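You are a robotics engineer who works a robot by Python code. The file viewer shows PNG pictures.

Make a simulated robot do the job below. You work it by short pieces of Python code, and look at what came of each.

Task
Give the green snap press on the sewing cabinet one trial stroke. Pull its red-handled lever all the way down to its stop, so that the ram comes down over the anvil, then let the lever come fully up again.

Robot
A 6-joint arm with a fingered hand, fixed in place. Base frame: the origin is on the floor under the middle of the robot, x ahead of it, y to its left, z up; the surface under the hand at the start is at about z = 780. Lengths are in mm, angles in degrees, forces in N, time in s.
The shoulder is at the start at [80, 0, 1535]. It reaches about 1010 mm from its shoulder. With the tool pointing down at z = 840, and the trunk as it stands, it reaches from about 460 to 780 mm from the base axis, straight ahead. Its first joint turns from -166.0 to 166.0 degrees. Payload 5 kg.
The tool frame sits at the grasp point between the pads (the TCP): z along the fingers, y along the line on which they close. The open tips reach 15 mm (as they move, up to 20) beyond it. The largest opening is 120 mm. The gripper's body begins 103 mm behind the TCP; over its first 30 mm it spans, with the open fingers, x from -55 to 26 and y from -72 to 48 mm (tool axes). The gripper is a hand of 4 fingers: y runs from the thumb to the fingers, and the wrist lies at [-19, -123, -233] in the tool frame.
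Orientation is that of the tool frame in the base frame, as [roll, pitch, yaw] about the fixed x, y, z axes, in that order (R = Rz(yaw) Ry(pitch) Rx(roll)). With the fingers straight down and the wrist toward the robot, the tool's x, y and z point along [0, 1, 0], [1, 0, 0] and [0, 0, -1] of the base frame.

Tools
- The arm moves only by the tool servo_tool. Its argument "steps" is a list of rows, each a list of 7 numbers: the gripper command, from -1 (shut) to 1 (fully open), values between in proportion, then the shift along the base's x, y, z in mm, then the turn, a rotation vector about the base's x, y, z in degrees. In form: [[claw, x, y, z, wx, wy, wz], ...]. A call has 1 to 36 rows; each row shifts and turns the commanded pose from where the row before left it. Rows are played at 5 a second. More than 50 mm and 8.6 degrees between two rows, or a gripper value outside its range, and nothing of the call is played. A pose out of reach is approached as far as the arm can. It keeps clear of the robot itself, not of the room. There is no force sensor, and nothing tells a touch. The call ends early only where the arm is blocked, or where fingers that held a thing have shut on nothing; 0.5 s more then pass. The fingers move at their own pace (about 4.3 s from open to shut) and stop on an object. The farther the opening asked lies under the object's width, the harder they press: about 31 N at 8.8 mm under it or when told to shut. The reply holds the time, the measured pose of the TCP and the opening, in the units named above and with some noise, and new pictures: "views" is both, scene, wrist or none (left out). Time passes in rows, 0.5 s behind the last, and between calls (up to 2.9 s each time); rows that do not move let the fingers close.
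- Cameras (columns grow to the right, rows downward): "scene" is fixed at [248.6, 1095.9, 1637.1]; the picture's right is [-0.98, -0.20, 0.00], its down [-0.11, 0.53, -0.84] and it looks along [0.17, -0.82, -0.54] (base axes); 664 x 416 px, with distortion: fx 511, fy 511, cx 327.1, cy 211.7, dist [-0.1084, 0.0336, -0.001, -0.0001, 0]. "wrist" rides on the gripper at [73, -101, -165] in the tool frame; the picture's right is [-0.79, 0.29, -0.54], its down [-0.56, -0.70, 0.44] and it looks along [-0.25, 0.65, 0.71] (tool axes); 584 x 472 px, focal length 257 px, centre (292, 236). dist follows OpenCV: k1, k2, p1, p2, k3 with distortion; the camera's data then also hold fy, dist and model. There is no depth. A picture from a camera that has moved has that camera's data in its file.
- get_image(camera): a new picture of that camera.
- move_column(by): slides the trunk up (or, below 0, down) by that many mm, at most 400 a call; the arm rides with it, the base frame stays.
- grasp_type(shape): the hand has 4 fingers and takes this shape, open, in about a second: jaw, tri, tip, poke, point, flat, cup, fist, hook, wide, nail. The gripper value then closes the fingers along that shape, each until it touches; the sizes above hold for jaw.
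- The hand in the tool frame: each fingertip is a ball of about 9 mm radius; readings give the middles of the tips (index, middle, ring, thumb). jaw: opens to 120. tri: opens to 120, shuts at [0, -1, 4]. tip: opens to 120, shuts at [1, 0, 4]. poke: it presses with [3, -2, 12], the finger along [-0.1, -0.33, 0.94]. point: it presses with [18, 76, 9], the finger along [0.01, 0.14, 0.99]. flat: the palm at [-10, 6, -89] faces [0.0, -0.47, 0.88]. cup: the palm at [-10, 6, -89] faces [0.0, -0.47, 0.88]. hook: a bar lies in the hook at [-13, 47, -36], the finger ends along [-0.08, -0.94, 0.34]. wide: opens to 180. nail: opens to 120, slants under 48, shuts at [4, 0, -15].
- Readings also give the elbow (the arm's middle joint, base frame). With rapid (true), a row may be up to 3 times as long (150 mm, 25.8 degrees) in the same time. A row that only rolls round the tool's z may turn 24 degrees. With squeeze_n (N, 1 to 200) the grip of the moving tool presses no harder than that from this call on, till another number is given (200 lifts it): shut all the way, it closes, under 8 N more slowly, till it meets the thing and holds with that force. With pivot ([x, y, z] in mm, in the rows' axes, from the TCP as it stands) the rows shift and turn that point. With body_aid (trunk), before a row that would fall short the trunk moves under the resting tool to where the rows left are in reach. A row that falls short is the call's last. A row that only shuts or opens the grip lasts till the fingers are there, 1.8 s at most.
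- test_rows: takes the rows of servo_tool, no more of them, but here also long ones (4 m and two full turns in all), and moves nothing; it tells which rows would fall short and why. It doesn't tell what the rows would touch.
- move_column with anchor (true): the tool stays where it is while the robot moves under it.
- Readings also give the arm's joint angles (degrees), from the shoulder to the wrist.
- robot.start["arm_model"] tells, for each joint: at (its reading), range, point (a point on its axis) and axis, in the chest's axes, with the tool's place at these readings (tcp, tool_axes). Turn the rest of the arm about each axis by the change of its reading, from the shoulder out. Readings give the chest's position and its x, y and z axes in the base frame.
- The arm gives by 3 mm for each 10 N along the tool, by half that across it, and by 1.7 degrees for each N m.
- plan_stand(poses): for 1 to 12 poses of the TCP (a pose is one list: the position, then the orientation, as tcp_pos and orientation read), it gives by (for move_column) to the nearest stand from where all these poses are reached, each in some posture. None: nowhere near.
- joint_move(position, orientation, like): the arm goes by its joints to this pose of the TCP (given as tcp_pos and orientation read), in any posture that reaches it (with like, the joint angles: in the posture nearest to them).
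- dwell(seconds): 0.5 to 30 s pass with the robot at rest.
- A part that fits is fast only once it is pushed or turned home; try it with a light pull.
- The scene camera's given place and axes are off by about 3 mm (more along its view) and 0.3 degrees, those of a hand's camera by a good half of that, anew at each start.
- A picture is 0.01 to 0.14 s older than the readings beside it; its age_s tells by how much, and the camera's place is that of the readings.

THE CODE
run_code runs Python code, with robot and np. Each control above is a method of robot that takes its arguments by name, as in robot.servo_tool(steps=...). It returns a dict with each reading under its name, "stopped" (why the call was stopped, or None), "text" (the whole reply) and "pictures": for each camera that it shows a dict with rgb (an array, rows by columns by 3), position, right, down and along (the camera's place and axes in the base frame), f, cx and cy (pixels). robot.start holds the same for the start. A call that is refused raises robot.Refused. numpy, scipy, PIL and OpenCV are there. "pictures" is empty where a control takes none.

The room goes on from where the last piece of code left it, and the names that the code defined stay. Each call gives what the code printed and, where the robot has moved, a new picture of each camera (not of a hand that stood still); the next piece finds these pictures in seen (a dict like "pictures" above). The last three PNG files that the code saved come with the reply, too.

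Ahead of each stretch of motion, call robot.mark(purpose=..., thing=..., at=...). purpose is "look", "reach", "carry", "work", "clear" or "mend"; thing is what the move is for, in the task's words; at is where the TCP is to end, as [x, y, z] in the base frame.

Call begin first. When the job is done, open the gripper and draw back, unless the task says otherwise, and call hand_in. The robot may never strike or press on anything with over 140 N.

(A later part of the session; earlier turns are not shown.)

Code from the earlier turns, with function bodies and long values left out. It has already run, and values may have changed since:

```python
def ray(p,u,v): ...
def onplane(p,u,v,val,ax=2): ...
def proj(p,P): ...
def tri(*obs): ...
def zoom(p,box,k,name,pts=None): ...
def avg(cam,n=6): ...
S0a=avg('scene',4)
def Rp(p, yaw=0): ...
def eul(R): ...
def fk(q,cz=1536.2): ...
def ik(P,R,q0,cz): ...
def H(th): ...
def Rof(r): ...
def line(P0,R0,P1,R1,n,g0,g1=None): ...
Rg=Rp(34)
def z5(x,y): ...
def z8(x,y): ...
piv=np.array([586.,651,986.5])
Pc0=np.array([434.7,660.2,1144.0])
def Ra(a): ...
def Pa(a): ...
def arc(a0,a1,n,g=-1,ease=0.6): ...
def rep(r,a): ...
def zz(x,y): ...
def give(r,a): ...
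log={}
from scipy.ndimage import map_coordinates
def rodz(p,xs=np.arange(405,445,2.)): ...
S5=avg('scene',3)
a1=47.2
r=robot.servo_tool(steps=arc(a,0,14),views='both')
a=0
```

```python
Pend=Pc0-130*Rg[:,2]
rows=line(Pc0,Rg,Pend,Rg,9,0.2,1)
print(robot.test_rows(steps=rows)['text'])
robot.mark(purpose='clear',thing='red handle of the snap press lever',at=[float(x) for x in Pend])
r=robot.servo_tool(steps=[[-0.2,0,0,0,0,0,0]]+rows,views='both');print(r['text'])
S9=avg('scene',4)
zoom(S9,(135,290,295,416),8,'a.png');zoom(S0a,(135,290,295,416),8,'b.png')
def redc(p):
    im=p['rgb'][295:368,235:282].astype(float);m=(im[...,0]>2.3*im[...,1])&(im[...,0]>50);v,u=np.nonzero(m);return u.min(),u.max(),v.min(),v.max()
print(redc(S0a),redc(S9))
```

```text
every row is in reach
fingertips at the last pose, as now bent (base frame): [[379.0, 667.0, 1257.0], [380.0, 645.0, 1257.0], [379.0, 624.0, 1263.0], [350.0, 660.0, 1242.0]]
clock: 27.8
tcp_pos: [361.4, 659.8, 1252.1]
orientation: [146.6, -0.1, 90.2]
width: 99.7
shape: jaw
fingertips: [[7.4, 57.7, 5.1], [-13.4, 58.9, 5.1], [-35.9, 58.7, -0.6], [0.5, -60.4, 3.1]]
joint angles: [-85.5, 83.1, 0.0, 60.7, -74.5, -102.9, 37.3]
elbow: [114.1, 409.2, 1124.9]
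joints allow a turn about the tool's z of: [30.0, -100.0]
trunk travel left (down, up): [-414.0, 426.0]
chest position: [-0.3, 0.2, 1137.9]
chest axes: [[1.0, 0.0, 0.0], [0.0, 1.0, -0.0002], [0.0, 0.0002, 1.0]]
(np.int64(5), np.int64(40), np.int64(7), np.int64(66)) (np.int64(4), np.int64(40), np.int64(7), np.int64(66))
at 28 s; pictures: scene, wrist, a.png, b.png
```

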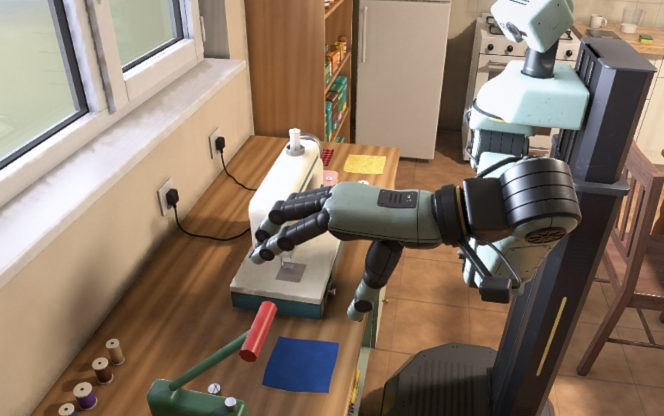

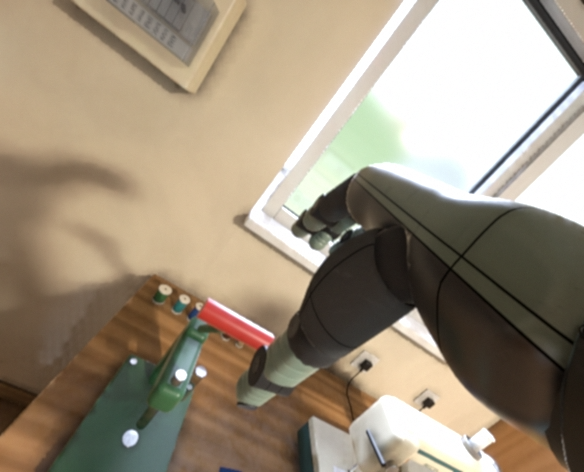

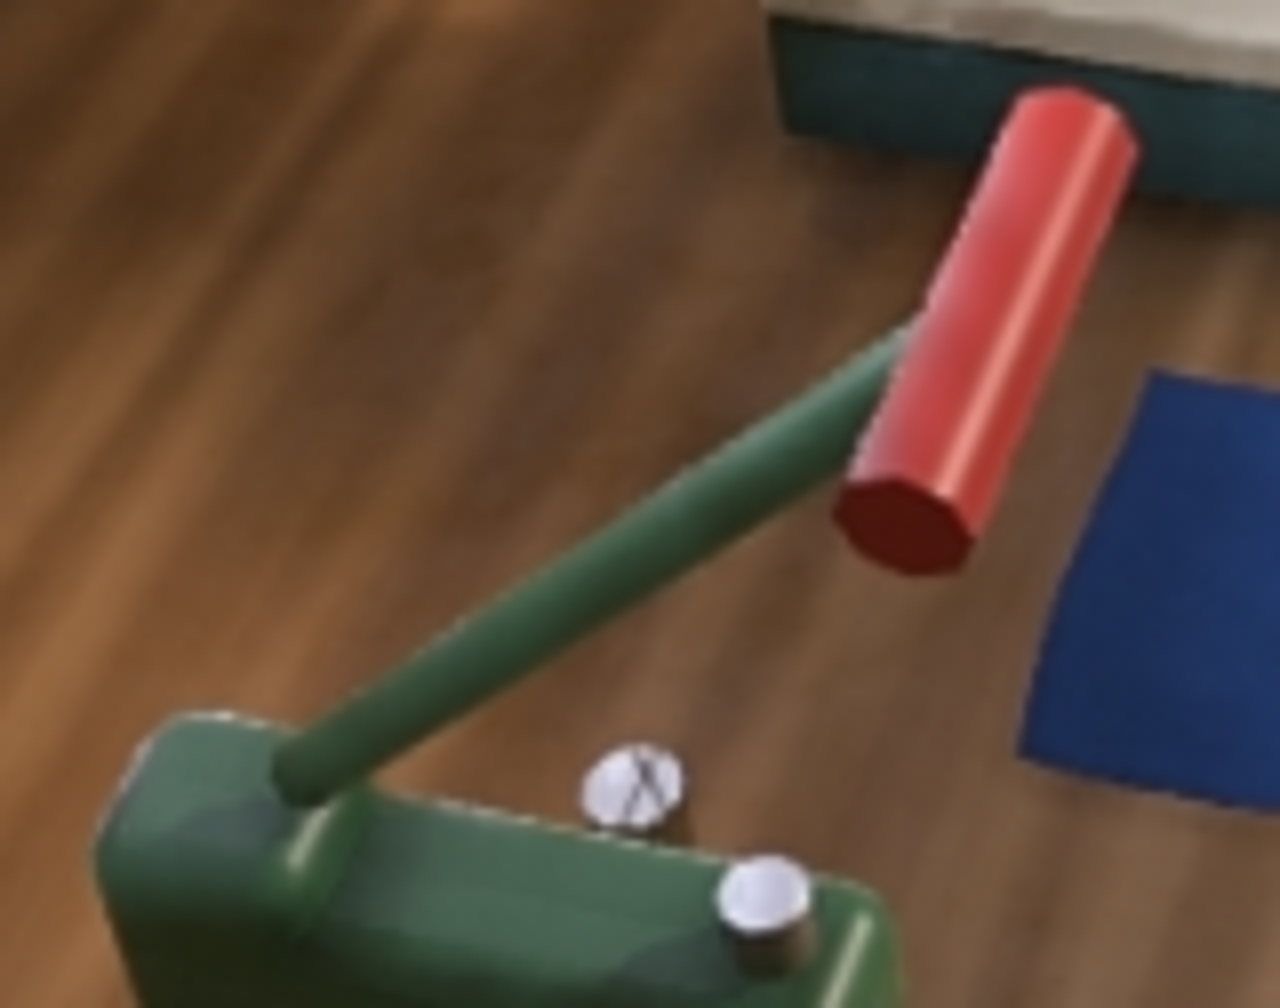

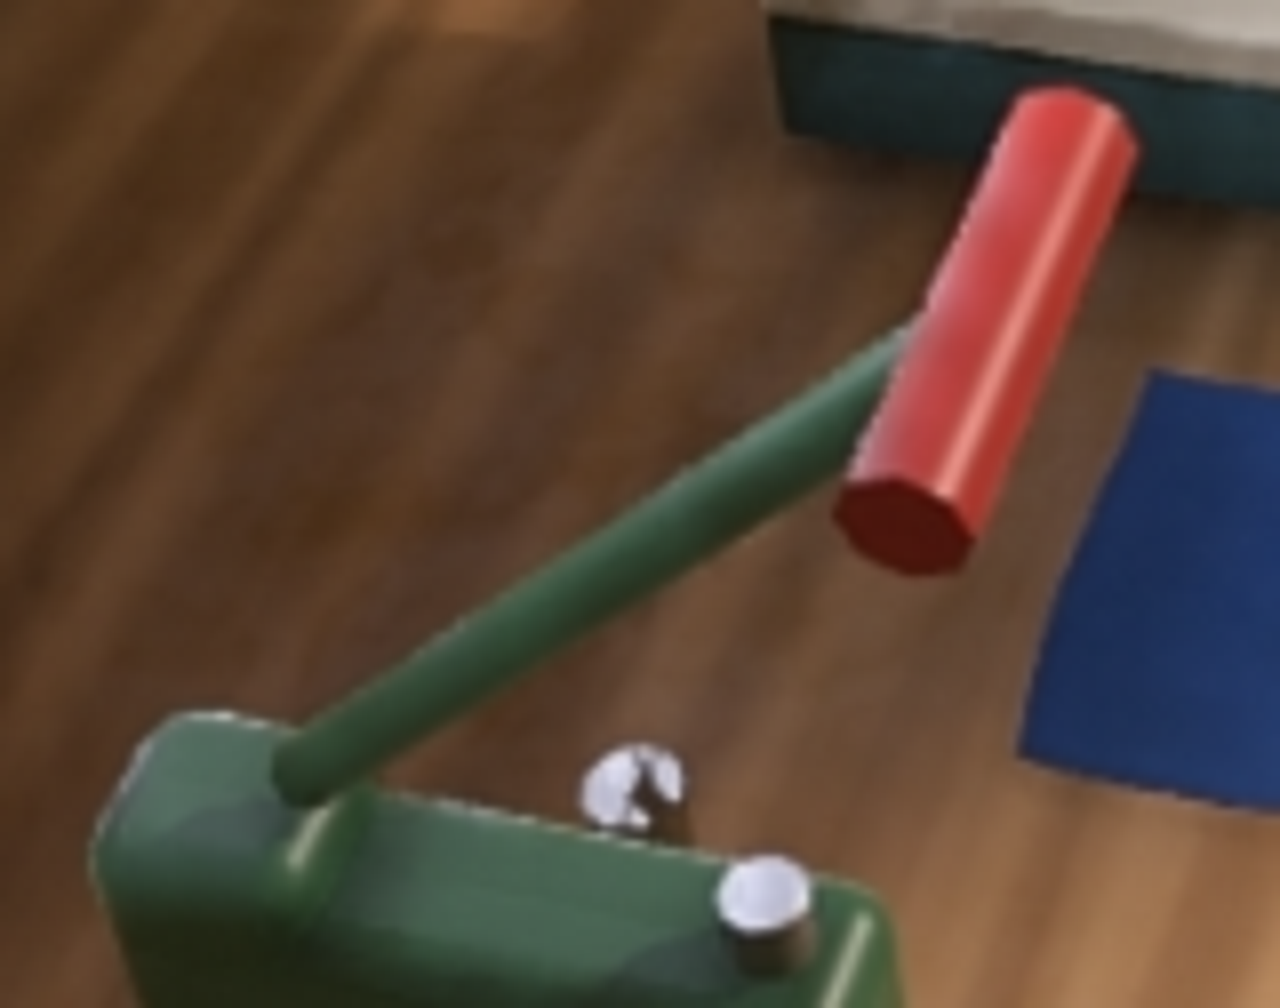

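Request:
hand_in()

```text
Handed in.
```

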